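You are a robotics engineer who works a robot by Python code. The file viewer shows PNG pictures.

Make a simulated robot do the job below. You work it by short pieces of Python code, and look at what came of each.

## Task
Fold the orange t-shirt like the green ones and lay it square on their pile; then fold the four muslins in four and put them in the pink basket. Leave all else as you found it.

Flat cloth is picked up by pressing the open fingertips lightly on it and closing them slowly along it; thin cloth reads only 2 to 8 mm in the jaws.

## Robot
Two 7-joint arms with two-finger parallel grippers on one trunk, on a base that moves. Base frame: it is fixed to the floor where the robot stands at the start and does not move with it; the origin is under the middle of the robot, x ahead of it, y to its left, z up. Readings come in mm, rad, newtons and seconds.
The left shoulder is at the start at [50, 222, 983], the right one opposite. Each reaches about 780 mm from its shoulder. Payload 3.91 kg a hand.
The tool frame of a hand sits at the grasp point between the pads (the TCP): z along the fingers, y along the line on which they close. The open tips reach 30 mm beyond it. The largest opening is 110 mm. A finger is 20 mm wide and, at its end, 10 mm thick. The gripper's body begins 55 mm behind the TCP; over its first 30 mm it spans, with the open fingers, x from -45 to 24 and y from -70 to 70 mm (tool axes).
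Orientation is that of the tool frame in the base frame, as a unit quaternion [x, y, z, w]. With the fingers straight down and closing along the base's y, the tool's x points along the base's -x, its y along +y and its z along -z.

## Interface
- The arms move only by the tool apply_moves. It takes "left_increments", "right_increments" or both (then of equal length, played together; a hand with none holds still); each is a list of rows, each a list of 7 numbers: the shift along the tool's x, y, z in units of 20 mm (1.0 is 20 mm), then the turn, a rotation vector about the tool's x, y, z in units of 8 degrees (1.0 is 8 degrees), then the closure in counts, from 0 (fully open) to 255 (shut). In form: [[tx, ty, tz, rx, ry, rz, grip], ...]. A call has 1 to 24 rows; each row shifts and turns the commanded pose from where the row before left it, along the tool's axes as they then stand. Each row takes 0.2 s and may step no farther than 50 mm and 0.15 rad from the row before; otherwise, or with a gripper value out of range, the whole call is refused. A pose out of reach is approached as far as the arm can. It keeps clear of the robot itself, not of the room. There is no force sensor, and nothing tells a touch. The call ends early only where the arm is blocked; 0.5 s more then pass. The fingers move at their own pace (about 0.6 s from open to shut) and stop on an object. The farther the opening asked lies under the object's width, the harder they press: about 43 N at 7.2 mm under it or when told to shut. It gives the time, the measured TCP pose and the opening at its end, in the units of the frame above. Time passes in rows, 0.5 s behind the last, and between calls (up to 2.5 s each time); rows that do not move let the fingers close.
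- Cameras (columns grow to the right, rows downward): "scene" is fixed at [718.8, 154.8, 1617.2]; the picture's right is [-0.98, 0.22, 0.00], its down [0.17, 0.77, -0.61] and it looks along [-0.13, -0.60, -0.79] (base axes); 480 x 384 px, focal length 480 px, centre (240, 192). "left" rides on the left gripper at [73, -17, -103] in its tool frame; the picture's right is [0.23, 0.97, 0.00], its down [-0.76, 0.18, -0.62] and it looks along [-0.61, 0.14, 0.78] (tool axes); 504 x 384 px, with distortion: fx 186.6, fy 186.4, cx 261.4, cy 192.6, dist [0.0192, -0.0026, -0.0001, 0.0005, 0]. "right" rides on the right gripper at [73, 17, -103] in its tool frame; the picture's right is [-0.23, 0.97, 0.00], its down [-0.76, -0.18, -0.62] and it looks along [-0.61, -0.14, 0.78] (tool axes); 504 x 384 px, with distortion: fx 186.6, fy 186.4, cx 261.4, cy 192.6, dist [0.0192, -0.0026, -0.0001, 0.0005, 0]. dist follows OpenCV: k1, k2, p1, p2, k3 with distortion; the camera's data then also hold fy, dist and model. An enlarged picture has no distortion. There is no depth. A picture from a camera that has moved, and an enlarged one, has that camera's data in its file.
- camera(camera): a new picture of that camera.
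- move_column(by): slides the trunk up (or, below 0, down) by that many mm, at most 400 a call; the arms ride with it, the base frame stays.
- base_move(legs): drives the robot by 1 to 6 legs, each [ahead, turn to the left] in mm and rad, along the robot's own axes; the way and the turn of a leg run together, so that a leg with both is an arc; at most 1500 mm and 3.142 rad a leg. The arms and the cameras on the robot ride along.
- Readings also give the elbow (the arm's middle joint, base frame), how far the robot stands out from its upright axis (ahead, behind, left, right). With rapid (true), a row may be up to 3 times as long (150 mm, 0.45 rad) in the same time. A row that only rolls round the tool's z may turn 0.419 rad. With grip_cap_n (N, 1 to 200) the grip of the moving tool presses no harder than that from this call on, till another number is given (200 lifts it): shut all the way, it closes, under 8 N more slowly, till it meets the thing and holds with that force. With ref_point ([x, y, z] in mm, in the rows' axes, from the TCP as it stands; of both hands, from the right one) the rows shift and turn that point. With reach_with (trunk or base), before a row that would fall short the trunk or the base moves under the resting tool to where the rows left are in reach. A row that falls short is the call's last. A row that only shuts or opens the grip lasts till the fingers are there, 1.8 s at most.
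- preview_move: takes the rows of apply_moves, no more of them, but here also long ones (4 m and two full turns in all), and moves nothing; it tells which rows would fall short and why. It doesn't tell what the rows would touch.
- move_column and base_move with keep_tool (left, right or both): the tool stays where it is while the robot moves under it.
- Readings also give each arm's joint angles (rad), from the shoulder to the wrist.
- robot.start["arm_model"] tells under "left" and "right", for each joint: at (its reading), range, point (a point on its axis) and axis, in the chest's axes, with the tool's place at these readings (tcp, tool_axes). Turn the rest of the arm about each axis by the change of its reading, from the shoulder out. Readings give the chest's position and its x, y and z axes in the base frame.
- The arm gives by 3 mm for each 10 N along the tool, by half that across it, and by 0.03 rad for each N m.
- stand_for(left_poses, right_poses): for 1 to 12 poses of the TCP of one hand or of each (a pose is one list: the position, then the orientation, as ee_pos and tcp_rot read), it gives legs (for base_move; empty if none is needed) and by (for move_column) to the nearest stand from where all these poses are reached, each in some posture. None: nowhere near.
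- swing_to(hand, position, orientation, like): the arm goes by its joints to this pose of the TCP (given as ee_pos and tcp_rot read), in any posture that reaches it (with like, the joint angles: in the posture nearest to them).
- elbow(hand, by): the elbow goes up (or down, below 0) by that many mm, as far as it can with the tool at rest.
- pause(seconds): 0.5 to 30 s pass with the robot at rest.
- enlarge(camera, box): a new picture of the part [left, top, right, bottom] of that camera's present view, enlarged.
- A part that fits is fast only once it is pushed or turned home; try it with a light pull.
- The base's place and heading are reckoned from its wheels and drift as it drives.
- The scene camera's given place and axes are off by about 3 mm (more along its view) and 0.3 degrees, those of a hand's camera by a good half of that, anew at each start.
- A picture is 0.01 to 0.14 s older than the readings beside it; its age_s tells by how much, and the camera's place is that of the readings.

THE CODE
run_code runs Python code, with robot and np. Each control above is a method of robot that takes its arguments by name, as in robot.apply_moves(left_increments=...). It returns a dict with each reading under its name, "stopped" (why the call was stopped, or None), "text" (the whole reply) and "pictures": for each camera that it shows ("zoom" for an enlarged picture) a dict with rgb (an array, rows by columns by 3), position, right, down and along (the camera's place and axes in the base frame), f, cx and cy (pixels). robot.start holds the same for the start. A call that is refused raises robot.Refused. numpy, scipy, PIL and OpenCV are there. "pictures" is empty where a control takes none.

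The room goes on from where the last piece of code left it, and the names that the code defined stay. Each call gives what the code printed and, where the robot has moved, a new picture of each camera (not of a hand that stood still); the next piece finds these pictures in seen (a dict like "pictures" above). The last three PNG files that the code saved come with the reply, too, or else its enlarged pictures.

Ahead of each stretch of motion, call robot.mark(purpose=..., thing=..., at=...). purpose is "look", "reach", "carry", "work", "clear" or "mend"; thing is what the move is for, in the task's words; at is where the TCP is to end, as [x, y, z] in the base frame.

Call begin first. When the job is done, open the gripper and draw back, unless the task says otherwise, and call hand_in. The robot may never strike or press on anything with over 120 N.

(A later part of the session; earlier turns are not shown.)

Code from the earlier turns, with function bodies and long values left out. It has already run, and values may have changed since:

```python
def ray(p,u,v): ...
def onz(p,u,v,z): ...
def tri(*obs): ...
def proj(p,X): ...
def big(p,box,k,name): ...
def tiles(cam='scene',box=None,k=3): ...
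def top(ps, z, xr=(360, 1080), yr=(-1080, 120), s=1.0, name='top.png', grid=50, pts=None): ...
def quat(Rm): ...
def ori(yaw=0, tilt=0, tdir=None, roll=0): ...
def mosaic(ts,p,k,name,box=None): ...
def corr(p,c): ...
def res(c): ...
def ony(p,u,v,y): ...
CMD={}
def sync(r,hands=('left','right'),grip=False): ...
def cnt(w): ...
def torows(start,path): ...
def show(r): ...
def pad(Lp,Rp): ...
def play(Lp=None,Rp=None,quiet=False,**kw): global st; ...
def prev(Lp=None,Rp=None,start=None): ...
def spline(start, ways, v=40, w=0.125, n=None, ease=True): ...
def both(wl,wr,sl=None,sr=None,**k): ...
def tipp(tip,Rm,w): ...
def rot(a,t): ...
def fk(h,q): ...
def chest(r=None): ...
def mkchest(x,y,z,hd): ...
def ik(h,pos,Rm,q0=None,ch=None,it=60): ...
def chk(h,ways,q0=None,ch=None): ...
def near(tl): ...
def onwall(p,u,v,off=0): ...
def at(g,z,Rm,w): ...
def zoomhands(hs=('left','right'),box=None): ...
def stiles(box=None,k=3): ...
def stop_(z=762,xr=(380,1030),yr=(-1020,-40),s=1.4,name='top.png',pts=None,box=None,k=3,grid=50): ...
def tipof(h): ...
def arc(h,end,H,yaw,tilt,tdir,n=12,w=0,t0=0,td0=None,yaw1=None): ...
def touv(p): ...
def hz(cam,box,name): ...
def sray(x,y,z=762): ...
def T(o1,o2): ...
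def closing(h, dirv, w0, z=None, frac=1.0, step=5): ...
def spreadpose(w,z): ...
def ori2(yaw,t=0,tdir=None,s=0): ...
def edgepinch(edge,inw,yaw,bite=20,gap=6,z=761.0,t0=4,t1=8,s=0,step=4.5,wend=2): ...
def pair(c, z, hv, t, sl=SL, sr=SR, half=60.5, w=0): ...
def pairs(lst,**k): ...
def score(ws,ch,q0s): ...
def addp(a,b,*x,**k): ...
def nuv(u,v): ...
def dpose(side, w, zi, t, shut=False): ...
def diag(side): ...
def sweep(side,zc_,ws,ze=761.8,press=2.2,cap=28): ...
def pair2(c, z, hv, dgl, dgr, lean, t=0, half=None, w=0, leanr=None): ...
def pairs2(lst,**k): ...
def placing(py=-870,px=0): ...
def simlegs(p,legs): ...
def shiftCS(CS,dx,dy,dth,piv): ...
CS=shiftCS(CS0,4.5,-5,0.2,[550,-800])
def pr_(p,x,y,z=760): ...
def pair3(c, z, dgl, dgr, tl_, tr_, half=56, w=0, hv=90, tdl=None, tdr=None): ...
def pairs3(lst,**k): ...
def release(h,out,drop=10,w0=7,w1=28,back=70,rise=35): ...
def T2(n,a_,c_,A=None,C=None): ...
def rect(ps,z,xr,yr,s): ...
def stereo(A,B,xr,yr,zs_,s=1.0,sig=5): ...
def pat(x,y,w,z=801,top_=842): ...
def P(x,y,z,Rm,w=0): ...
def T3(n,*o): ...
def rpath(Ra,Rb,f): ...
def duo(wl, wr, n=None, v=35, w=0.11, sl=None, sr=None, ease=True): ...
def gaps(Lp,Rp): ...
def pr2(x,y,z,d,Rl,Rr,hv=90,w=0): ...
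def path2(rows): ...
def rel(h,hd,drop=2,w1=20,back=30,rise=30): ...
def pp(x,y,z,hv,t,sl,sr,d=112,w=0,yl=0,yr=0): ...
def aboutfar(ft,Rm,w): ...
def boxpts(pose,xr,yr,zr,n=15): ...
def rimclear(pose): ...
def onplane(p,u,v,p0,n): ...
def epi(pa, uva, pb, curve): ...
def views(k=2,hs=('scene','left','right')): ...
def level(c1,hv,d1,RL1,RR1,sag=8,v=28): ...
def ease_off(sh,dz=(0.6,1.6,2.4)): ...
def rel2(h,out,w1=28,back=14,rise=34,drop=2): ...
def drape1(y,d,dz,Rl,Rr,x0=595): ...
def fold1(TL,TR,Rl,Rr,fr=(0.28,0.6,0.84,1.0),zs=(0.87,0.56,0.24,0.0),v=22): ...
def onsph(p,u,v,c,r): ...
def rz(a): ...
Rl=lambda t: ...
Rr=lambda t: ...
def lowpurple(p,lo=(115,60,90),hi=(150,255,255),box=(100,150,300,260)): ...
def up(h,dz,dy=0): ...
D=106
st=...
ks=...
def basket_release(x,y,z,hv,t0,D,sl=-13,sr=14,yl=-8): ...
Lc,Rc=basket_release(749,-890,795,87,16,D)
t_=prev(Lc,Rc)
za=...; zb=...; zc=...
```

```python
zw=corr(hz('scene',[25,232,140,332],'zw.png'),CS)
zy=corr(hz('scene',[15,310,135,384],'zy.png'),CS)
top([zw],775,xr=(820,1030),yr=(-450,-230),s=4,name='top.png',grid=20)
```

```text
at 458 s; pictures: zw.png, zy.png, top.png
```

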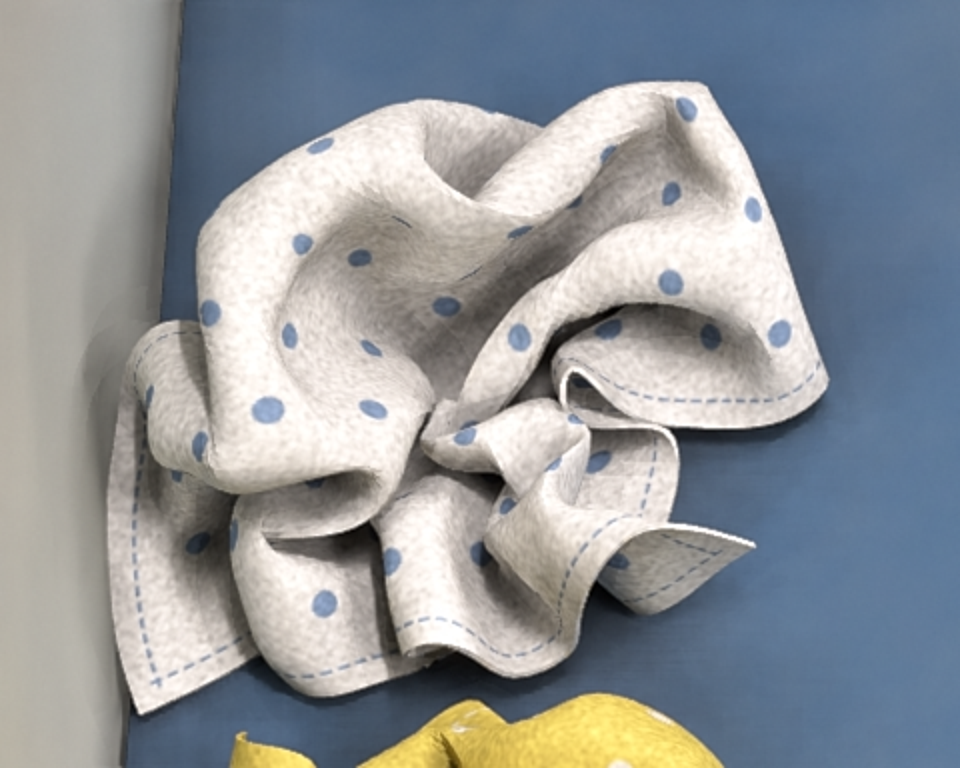

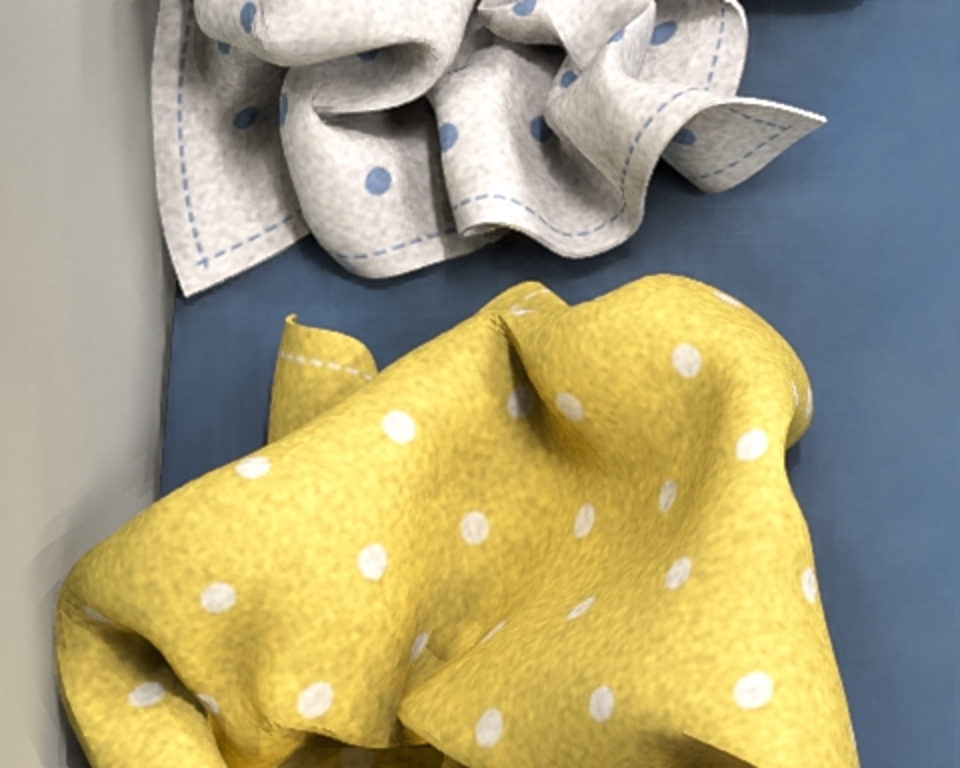

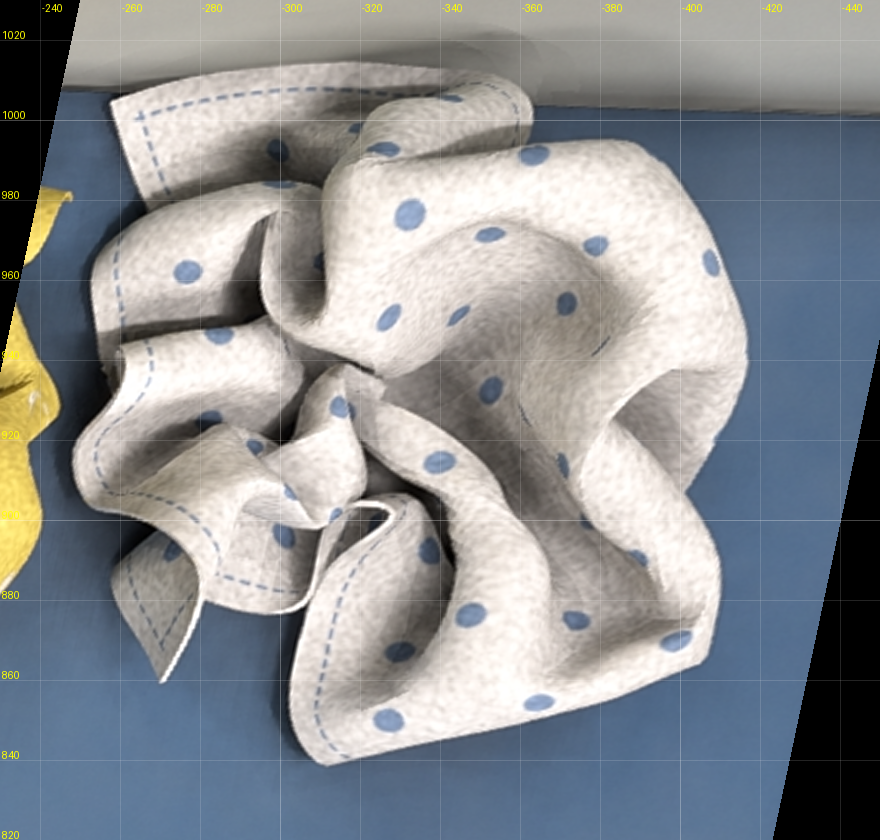

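```python
robot.mark(purpose='reach',thing='white muslin',at=[845,-272,860])
Rw=ori(180,22,0)
Lp=spline(CMD['left'],[tipp([742,-740,893],ori2(243,18,0,-9),30),tipp([800,-450,885],ori2(203,20,0,-2),30),tipp([856,-274,832],Rw,30)],v=45)
t_=prev(Lp);print(len(Lp),t_)
if 'short' not in t_:
    play(Lp)
    zb=hz('left',[170,50,370,214],'zb.png')
    zw=corr(hz('scene',[70,270,140,332],'zw.png'),CS)
```

```text
15 every row is in reach
left [ 846.  -275.1  858.3] err [ 1.2 -1.1 -1.5] ang 0.4 w 30.2 q [1.9, 1.17, -1.88, 1.2, -1.53, 1.23, 0.24] elb [490.0, -227.0, 1021.0]
right [ 718.  -949.   884.7] err [ 0.2  0.8 -0.3] ang 0.2 w 29.6 q [1.61, 0.68, -1.36, 1.42, -1.52, 1.44, -1.03] elb [412.0, -1115.0, 997.0]
t 461.6 chest [210.8, -666.0, 984.1] stopped None
at 462 s; pictures: scene, right, left, zb.png, zw.png
```

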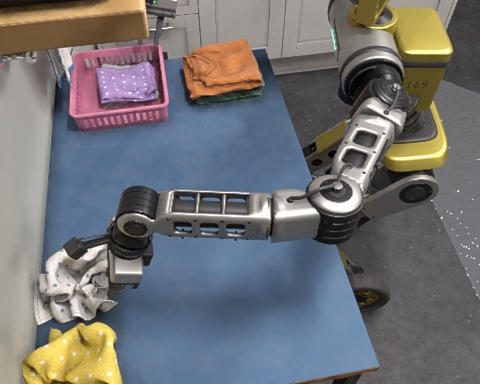

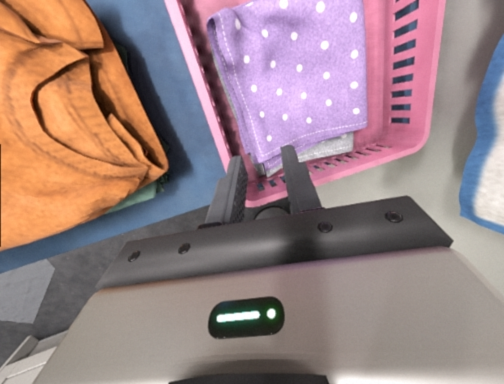

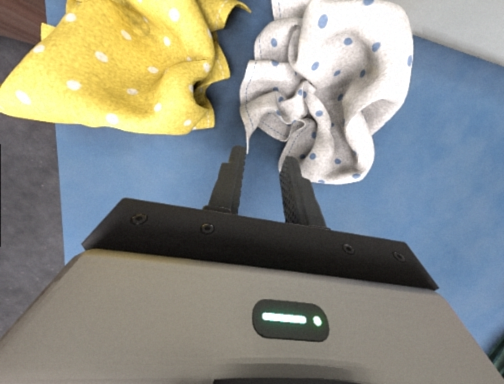

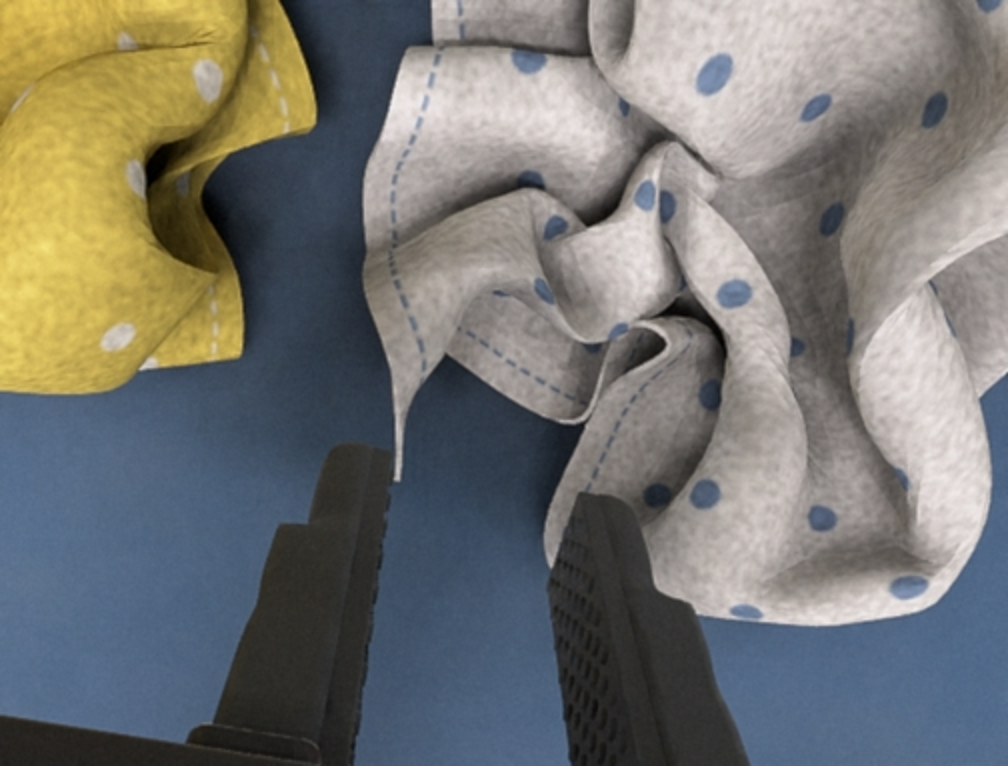

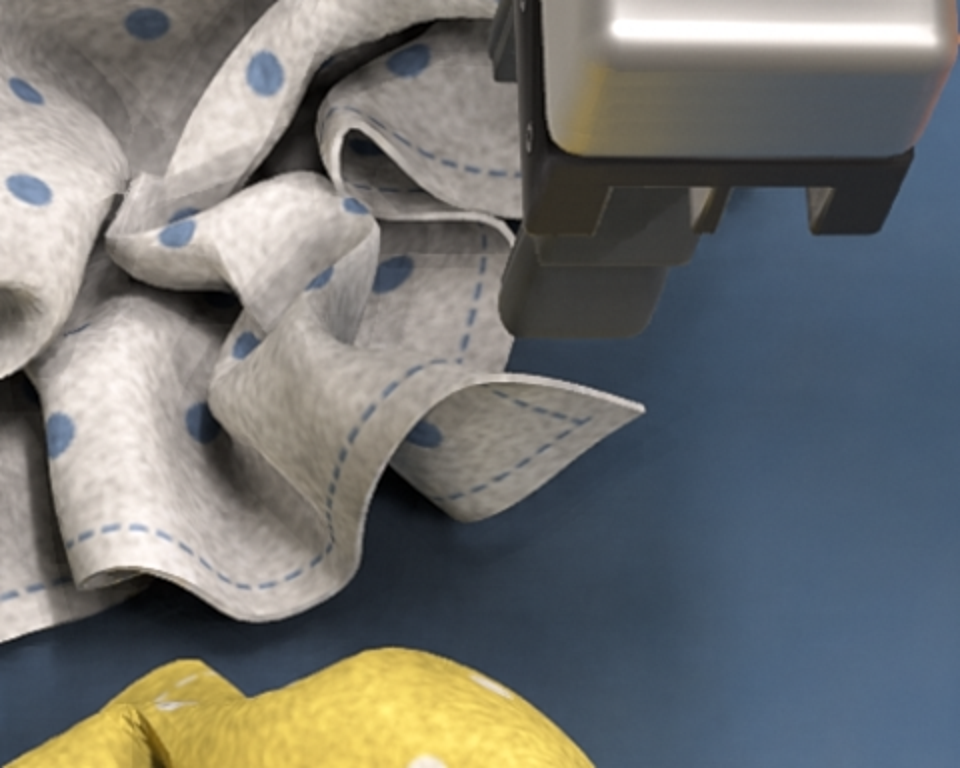

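```python
T3('tip',(zw,(645,409)),(zb,(398,482)))
hemL=[(398,482),(394,400),(385,360),(368,300),(363,260),(363,190),(375,140)]
for uv in [(580,386),(510,375),(450,390),(400,440),(365,510),(350,580)]:
    X,e,q=epi(zw,uv,zb,hemL);print('upper',uv,np.round(X,1),round(e,1),np.round(q))
print('low',onz(zw,465/2,520/2,762),onz(zw,390/2,465/2,762))
T3('dot',(zw,(246,345)),(zb,(556,227)))
zyl=hz('left',[0,0,260,200],'zyl.png')
```

```text
tip [ 857.2 -264.4  787.2] [0.3, 0.3]
upper (580, 386) [ 864.3 -262.6  801.6] 0.1 [396. 449.]
upper (510, 375) [ 872.  -260.6  813.2] 0.1 [394. 408.]
upper (450, 390) [ 879.5 -257.5  818.2] 0.0 [385. 362.]
upper (400, 440) [ 887.7 -253.4  813.9] 0.0 [371. 309.]
upper (365, 510) [ 896.  -250.4  800.1] 0.0 [364. 266.]
upper (350, 580) [ 902.5 -248.8  781.9] 0.0 [363. 242.]
low [ 889.4 -264.4  762. ] [ 900.3 -275.8  762. ]
dot [ 913.8 -286.   789.5] [1.1, 1.1]
at 462 s; pictures: zyl.png
```

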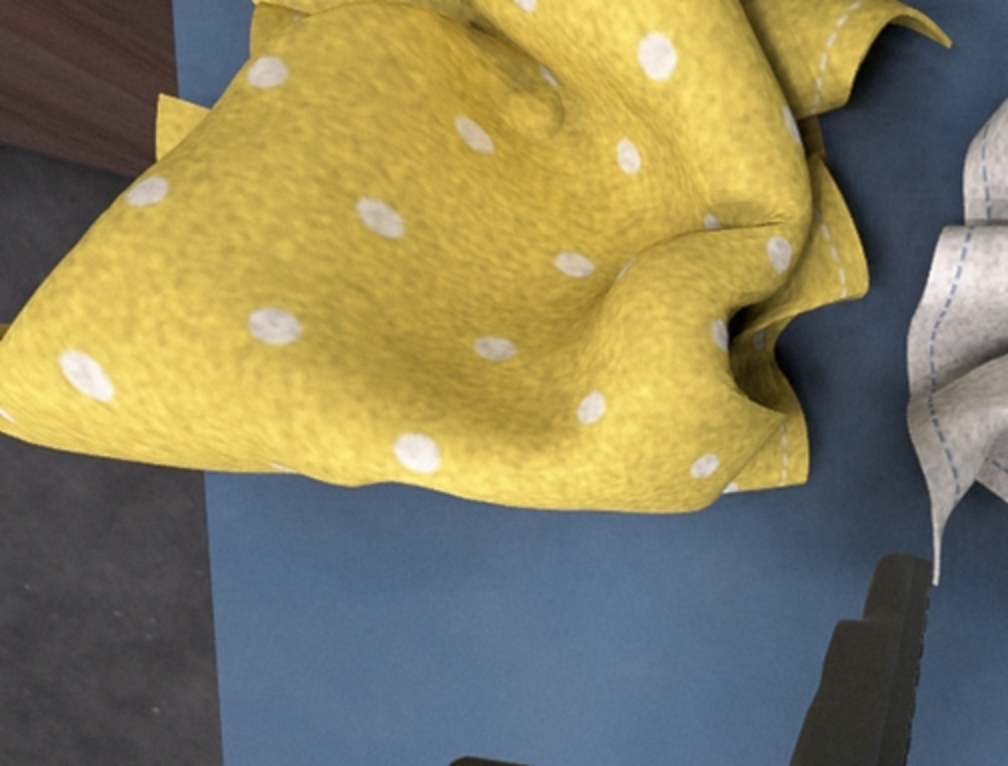

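```python
robot.mark(purpose='reach',thing='white muslin',at=[852,-263,798])
Rg=ori(180,65,0);tg=np.array([880,-263,786.5])
Lp=spline(CMD['left'],[tipp([846,-267,812],ori(180,50,0),28),tipp(tg-Rg[:,2]*26,Rg,24),tipp(tg,Rg,22)],v=18,w=0.12)
print([np.round(p[0]+30*p[1][:,2]).tolist() for p in Lp])
Lp+=[tipp(tg,Rg,10),tipp(tg,Rg,0),tipp(tg,Rg,0)]
t_=prev(Lp);print(len(Lp),t_);chk('left',[Lp[-1]],np.array(st['left_joint angles']))
print(boxpts(Lp[-1],(-45,24),(-70,70),(-85,-55))[:,2].min())
```

```text
[[853.0, -273.0, 830.0], [848.0, -272.0, 826.0], [845.0, -270.0, 821.0], [845.0, -268.0, 816.0], [847.0, -266.0, 810.0], [851.0, -264.0, 804.0], [856.0, -263.0, 797.0], [870.0, -263.0, 790.0], [880.0, -263.0, 786.0]]
12 every row is in reach
  l [ 853. -263.  799.] e0 a0 [1.35, 1.47, -1.67, 1.61, -2.79, 0.36, 1.32] [ 419. -183.  971.]
781.6387018313102
at 462 s; pictures: scene
```

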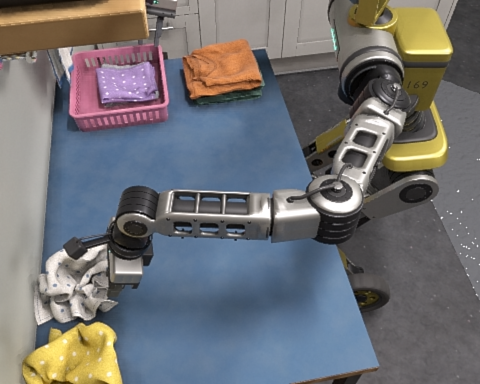

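```python
play(Lp)
zb=hz('left',[190,80,350,214],'zb.png')
zw=corr(hz('scene',[70,270,140,332],'zw.png'),CS)
```

```text
left [ 853.9 -265.3  797.3] err [ 1.1 -2.3 -1.9] ang 0.3 w 1.9 q [1.62, 1.45, -1.97, 1.61, -2.85, 0.35, 1.42] elb [423.0, -185.0, 979.0]
right [ 718.1 -949.   884.7] err [ 0.3  0.8 -0.3] ang 0.1 w 29.6 q [1.61, 0.68, -1.36, 1.42, -1.52, 1.44, -1.03] elb [412.0, -1115.0, 997.0]
t 464.6 chest [210.9, -665.9, 984.1] stopped None
at 465 s; pictures: scene, left, zb.png, zw.png
```

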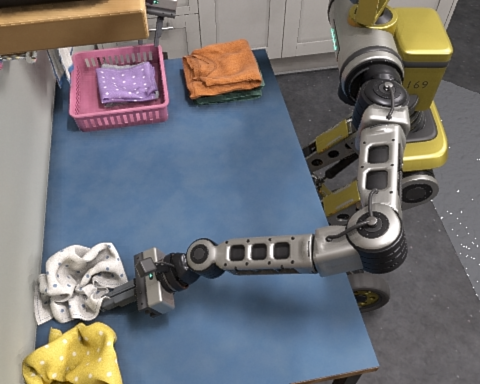

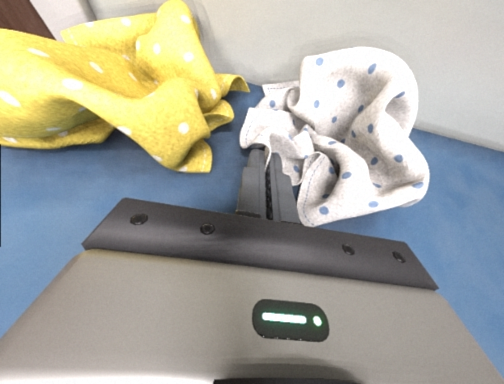

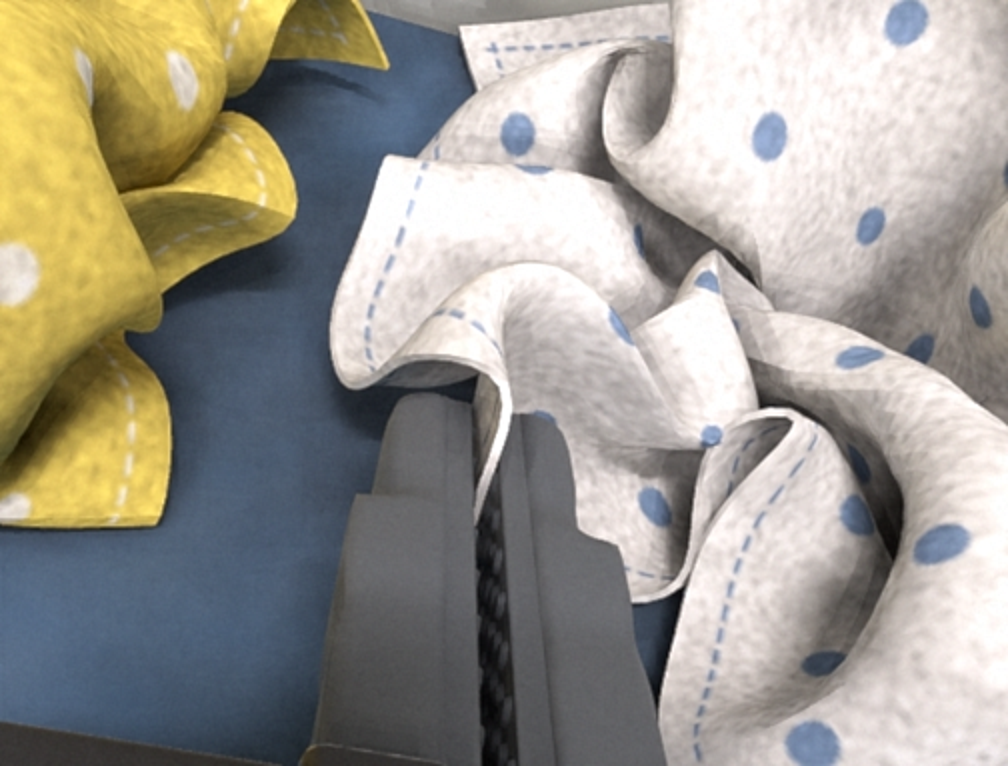

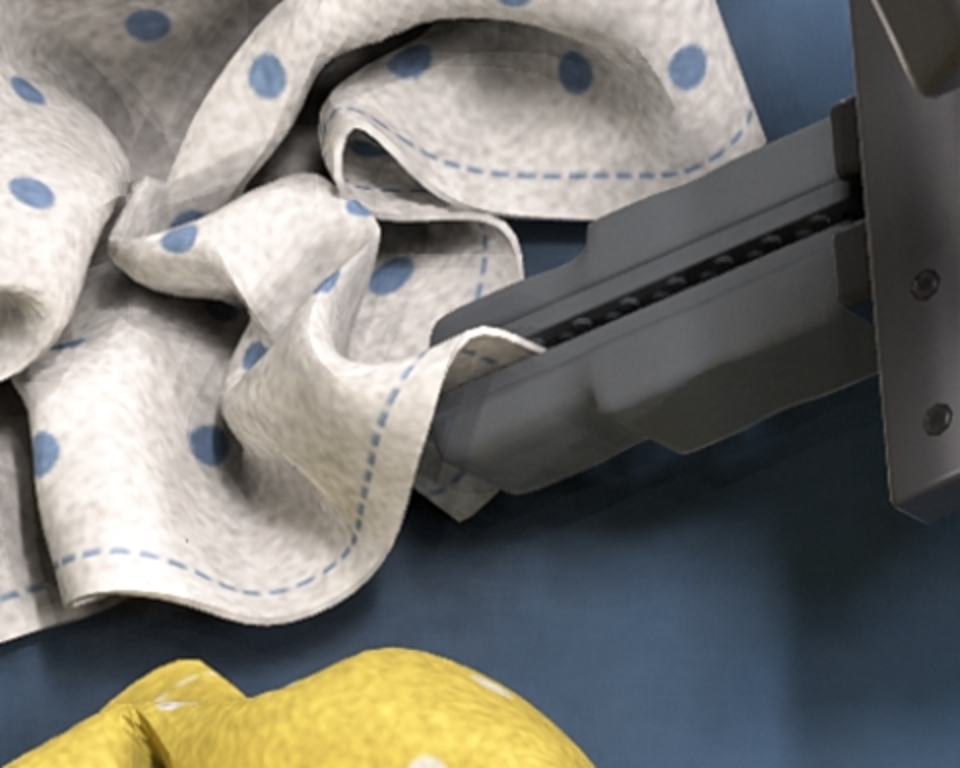

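```python
zy2=hz('left',[0,0,260,200],'zy2.png');zy3=hz('left',[150,40,270,180],'zy3.png')
RH=ori2(100,35,0,8)
wl=[tipp([868,-275,850],ori(176,55,-3),0),tipp([825,-325,980],ori2(152,44,-5,2),0),tipp([755,-425,1110],ori2(122,38,0,5),0),tipp([690,-520,1172],RH,0)]
Rpre=ori2(-90,0,0,78)
wr=[tipp([712,-925,880],ori2(-92,15,0,20),32),tipp([695,-865,915],ori2(-92,12,0,38),34),tipp([675,-785,935],ori2(-90,6,0,60),38),tipp([660,-715,935],Rpre,40)]
Lc,Rc=duo(wl,wr,v=32)
t_=prev(Lc,Rc);print(len(Lc),t_)
chk('left',wl,np.array(st['left_joint angles']));chk('right',wr+[tipp([680,-570,925],Rpre,0)],np.array(st['right_joint angles']))
print([rimclear(p) for p in Rc[::3]])
```

```text
18 every row is in reach
  l [ 843. -274.  867.] e0 a0 [1.78, 1.5, -1.82, 1.65, -2.0, 0.64, 0.53] [ 412. -181.  988.]
  l [ 804. -323. 1001.] e0 a0 [2.0, 1.4, -1.56, 1.69, -1.76, 1.25, 0.03] [ 433. -191. 1014.]
  l [ 736. -423. 1133.] e0 a0 [2.33, 1.09, -1.53, 1.66, -1.6, 1.7, -0.28] [ 472. -236. 1093.]
  l [ 672. -516. 1196.] e0 a0 [2.55, 0.82, -1.6, 1.56, -1.34, 1.78, -0.46] [ 470. -286. 1164.]
  r [ 704. -935.  907.] e0 a0 [1.65, 0.71, -1.38, 1.44, -1.37, 1.42, -1.06] [  404. -1121.  1007.]
  r [ 689. -883.  938.] e0 a0 [1.61, 0.71, -1.3, 1.44, -1.11, 1.35, -1.07] [  406. -1120.   999.]
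  r [ 673. -811.  950.] e0 a0 [1.46, 0.64, -1.2, 1.46, -0.85, 1.22, -1.1] [  419. -1107.   964.]
  r [ 660. -744.  941.] e0 a0 [1.27, 0.56, -1.14, 1.53, -0.7, 1.01, -1.12] [  427. -1087.   914.]
  r [ 680. -599.  931.] e0 a0 [1.33, 0.19, -1.26, 1.36, -0.82, 0.8, -1.05] [ 486. -992.  919.]
[(np.float64(111.5), np.float64(89.0)), (np.float64(129.7), np.float64(108.1)), (np.float64(136.7), np.float64(116.1)), (np.float64(133.7), np.float64(117.0)), (np.float64(123.3), np.float64(110.3)), (np.float64(101.2), np.float64(94.4))]
at 465 s; pictures: scene, zy2.png, zy3.png
```

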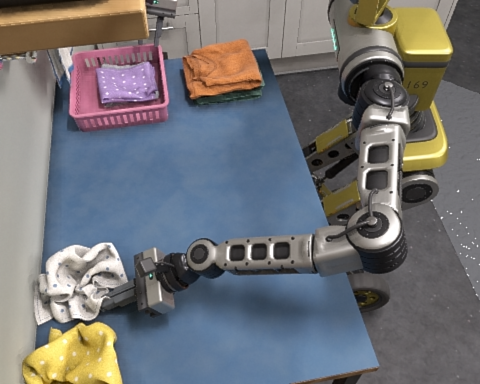

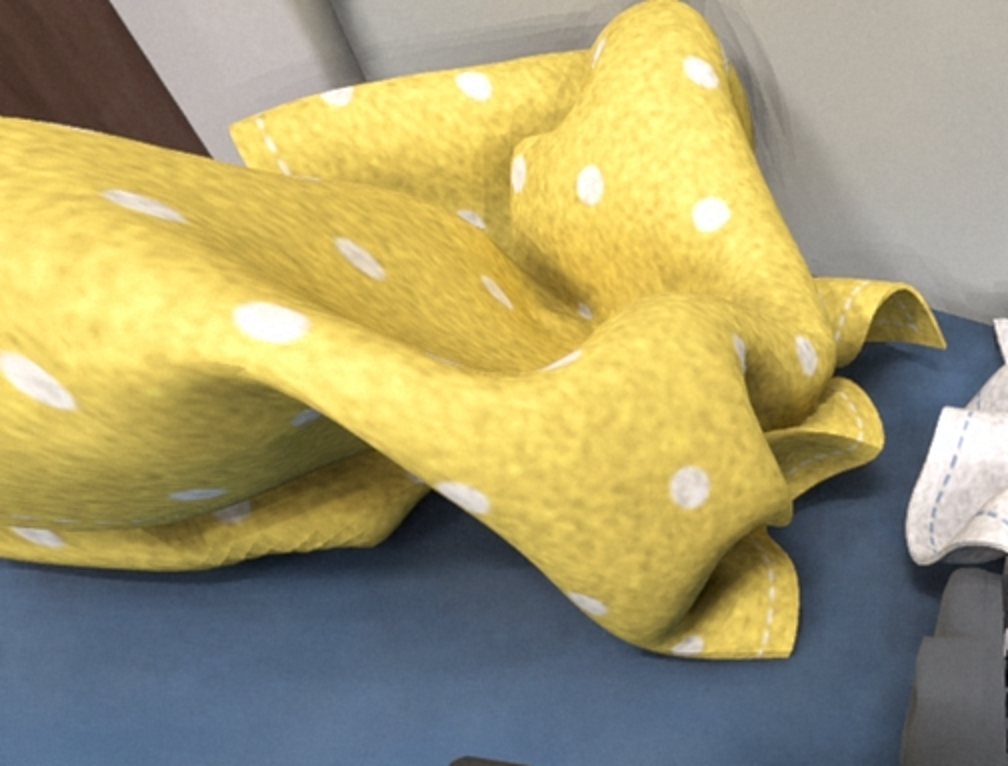

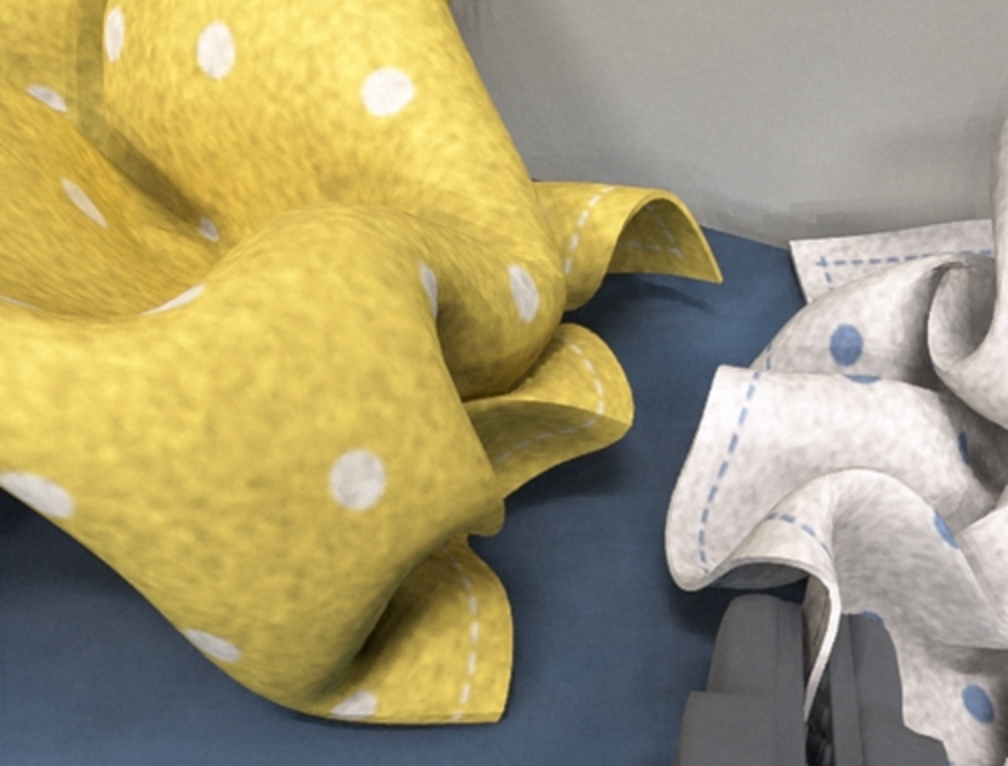

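```python
robot.mark(purpose='carry',thing='white muslin',at=[672,-516,1196])
play(Lc,Rc);st=robot.pause(seconds=3);V=views()
```

```text
left [ 672.6 -515.5 1195.8] err [ 0.2  0.4 -0.1] ang 0.4 w 1.9 q [2.56, 0.83, -1.6, 1.56, -1.33, 1.78, -0.46] elb [470.0, -286.0, 1164.0]
right [ 660.2 -743.   940.9] err [ 0.2  1.3 -0.3] ang 0.4 w 39.6 q [1.2, 0.52, -1.03, 1.53, -0.81, 1.06, -1.05] elb [429.0, -1079.0, 897.0]
t 468.7 chest [210.9, -665.9, 984.0] stopped None
at 472 s; pictures: scene, right, left, scene.png, left.png, right.png
```

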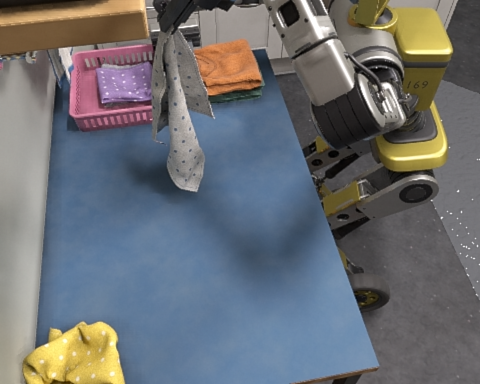

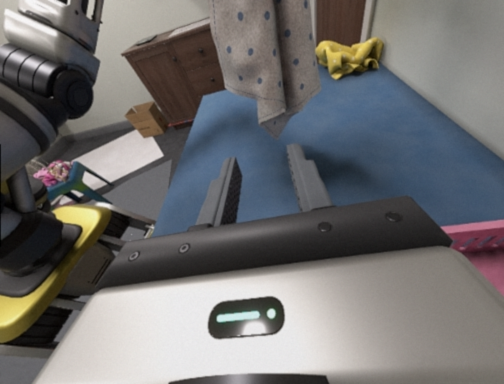

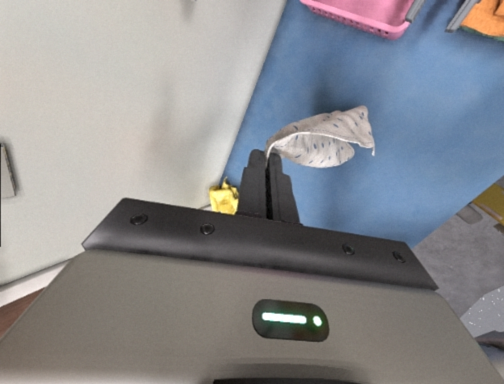

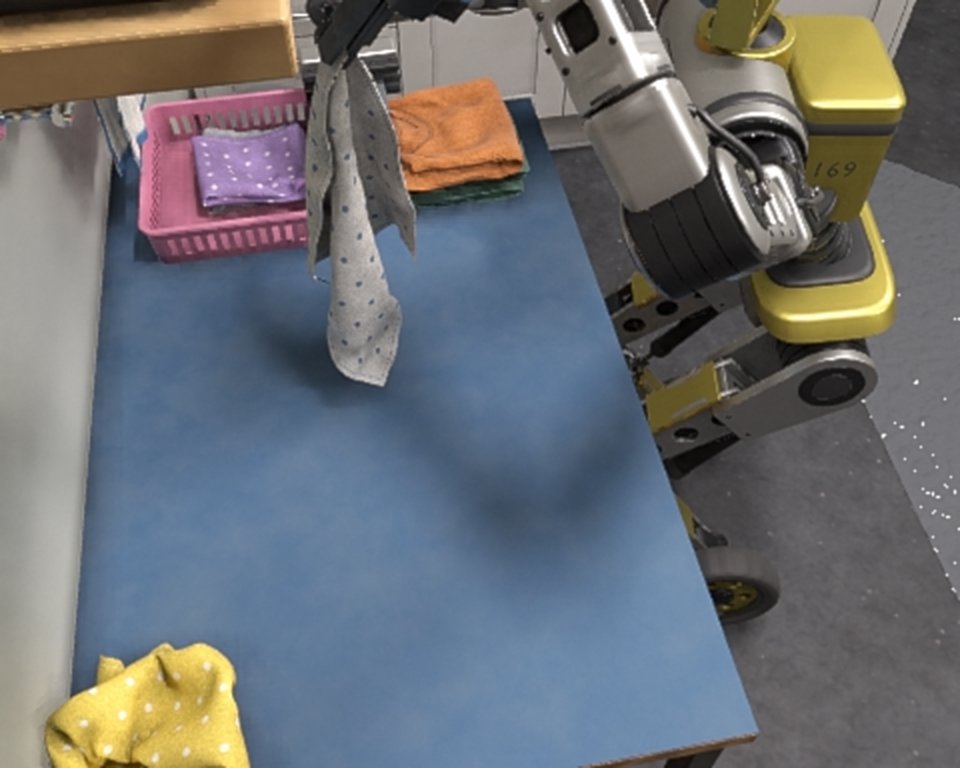

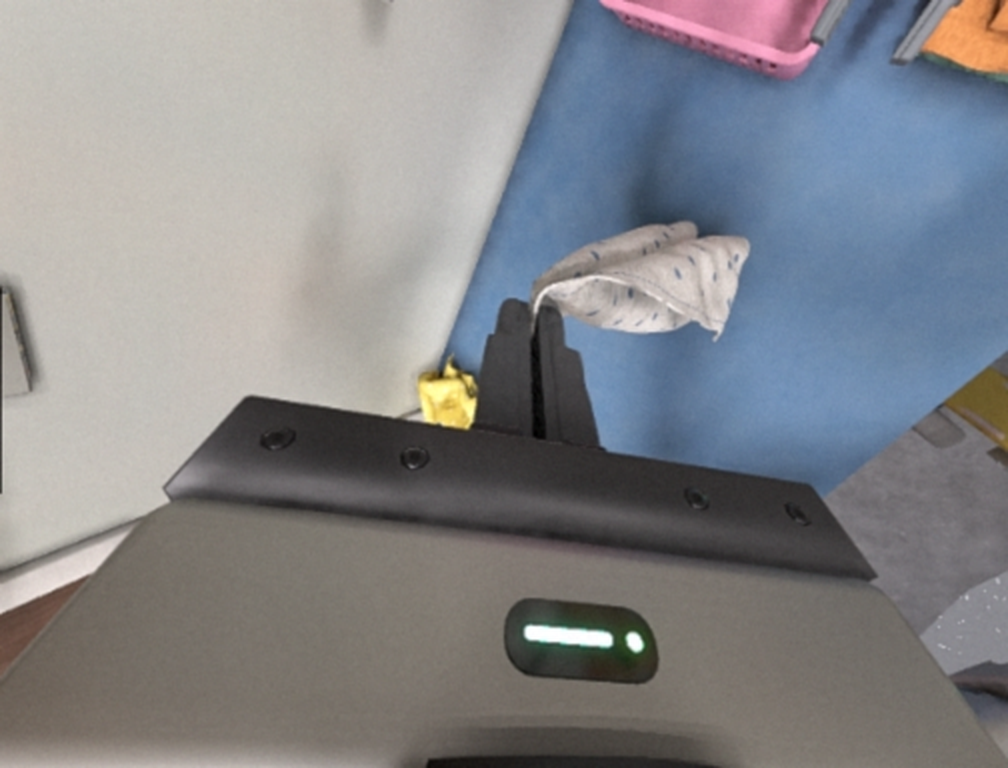

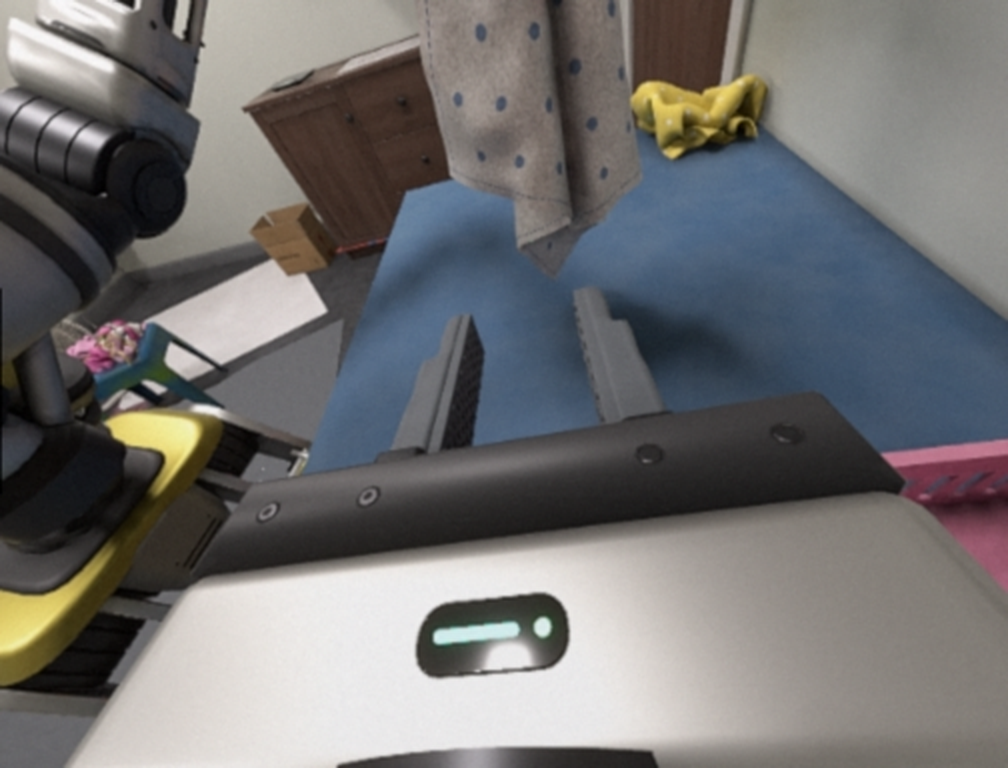

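```python
zc=corr(hz('scene',[130,55,240,160],'zc.png'),CS)
zb=hz('left',[260,90,390,190],'zb.png')
za=hz('right',[180,0,340,145],'za.png')
```

```text
at 476 s; pictures: zc.png, zb.png, za.png
```

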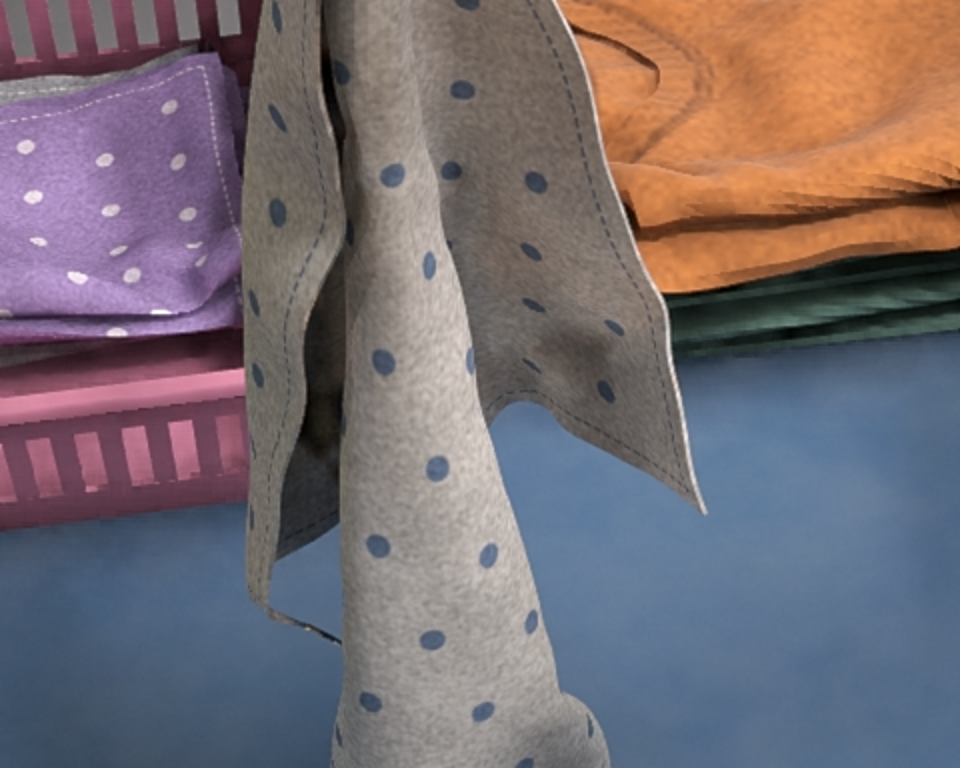

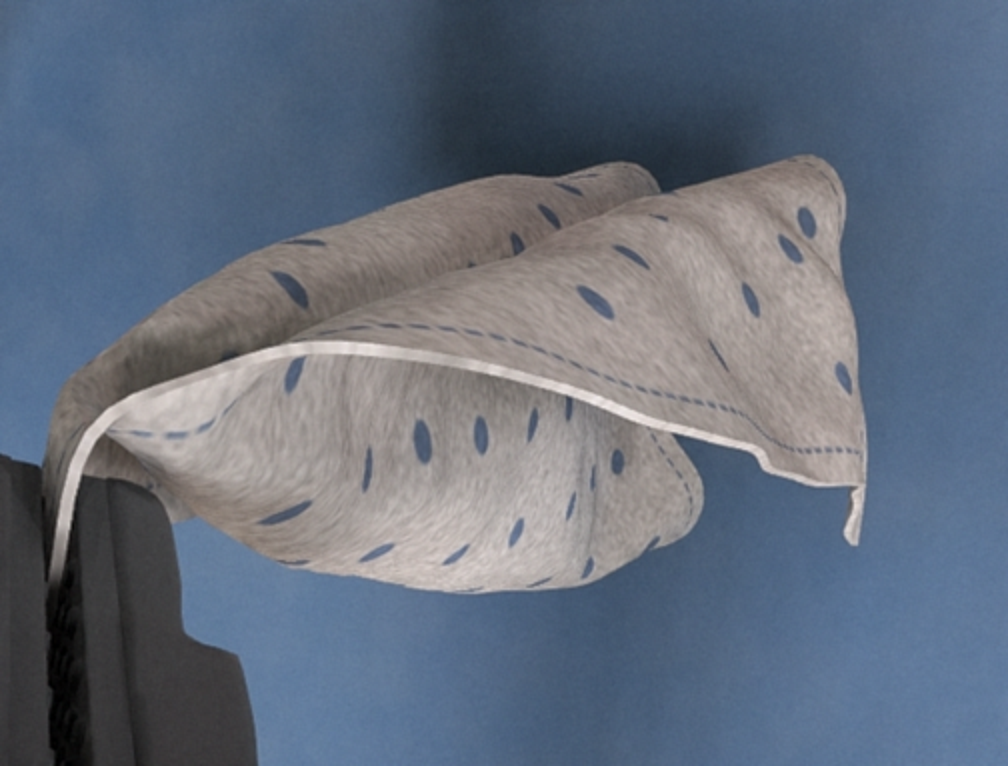

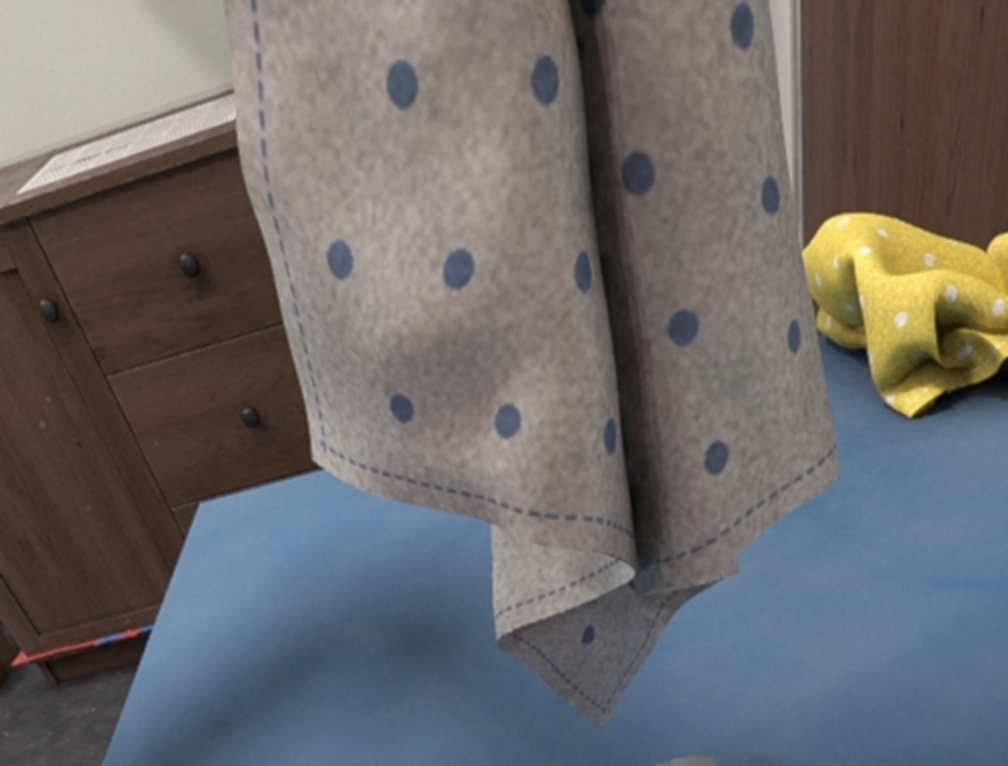

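```python
C2=T3('corner',(zc,(706,515)),(zb,(855,545)),(za,(312,460)))
T3('dot1',(zc,(605,391)),(za,(401,407)),(zb,(843,377)))
T3('dot2',(zc,(615,327)),(za,(339,259)))
T3('dot3',(zc,(531,366)),(za,(507,420)))
T3('kink',(zc,(666,312)),(zb,(765,460)))
T3('low',(zc,(575,436)),(za,(420,505)))
print(np.linalg.norm(C2-tipof('left')))
```

```text
corner [ 615.4 -538.3  932.4] [3.3, 1.9, 1.8]
dot1 [ 640.4 -568.7  950.9] [1.6, 4.8, 4.3]
dot2 [ 638.5 -563.7  979.2] [2.0, 2.0]
dot3 [ 663.6 -587.6  948.3] [5.5, 5.5]
kink [ 631.5 -548.9  996.7] [6.8, 6.8]
low [ 646.3 -577.2  930.7] [2.4, 2.4]
251.5968560604763
at 476 s; pictures: none, as the robot has not moved
```

```python
robot.mark(purpose='reach',thing='white muslin',at=[628,-653,946])
RH2=ori(190,35,55);Rpre=ori2(-140,0,0,80)
wl=[tipp([685,-520,1172],rpath(RH,RH2,0.5),0),tipp([680,-520,1172],RH2,0)]
wr=[tipp([652,-680,938],ori2(-115,0,0,79),40),tipp([648,-636,942],Rpre,40)]
Lc,Rc=duo(wl,wr,v=18,w=0.075);t_=prev(Lc,Rc);print(len(Lc),t_)
chk('left',wl,np.array(st['left_joint angles']));chk('right',wr+[tipp([715,-580,935],Rpre,0)],np.array(st['right_joint angles']))
if 'short' not in t_:
    play(Lc,Rc);st=robot.pause(seconds=4);V=views()
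```

```text
22 every row is in reach
  l [ 668. -527. 1196.] e0 a0 [2.71, 0.6, -1.88, 1.52, -1.36, 1.88, 0.3] [ 450. -334. 1214.]
  l [ 670. -534. 1197.] e0 a0 [2.77, 0.3, -2.22, 1.22, -1.14, 2.0, 0.86] [ 437. -415. 1249.]
  r [ 640. -707.  944.] e0 a0 [1.44, 0.7, -1.44, 2.0, -1.42, 0.29, -0.22] [  406. -1118.   956.]
  r [ 625. -655.  947.] e0 a0 [1.03, 0.33, -1.09, 2.22, -2.8, 1.02, 0.8] [  439. -1026.   843.]
  r [ 692. -599.  940.] e0 a0 [1.07, 0.11, -1.12, 1.87, -2.82, 0.89, 0.73] [ 467. -966.  849.]
left [ 671.  -534.2 1196.5] err [ 0.9 -0.1 -0.1] ang 0.4 w 1.9 q [2.75, 0.31, -2.2, 1.22, -1.16, 2.01, 0.86] elb [441.0, -413.0, 1248.0]
right [ 626.  -654.5  947.1] err [ 0.6  0.5 -0.1] ang 0.4 w 39.6 q [1.12, 0.37, -1.17, 2.22, -2.8, 0.98, 0.9] elb [445.0, -1038.0, 867.0]
t 480.5 chest [210.7, -666.0, 985.1] stopped None
at 484 s; pictures: scene, right, left, scene.png, left.png, right.png
```

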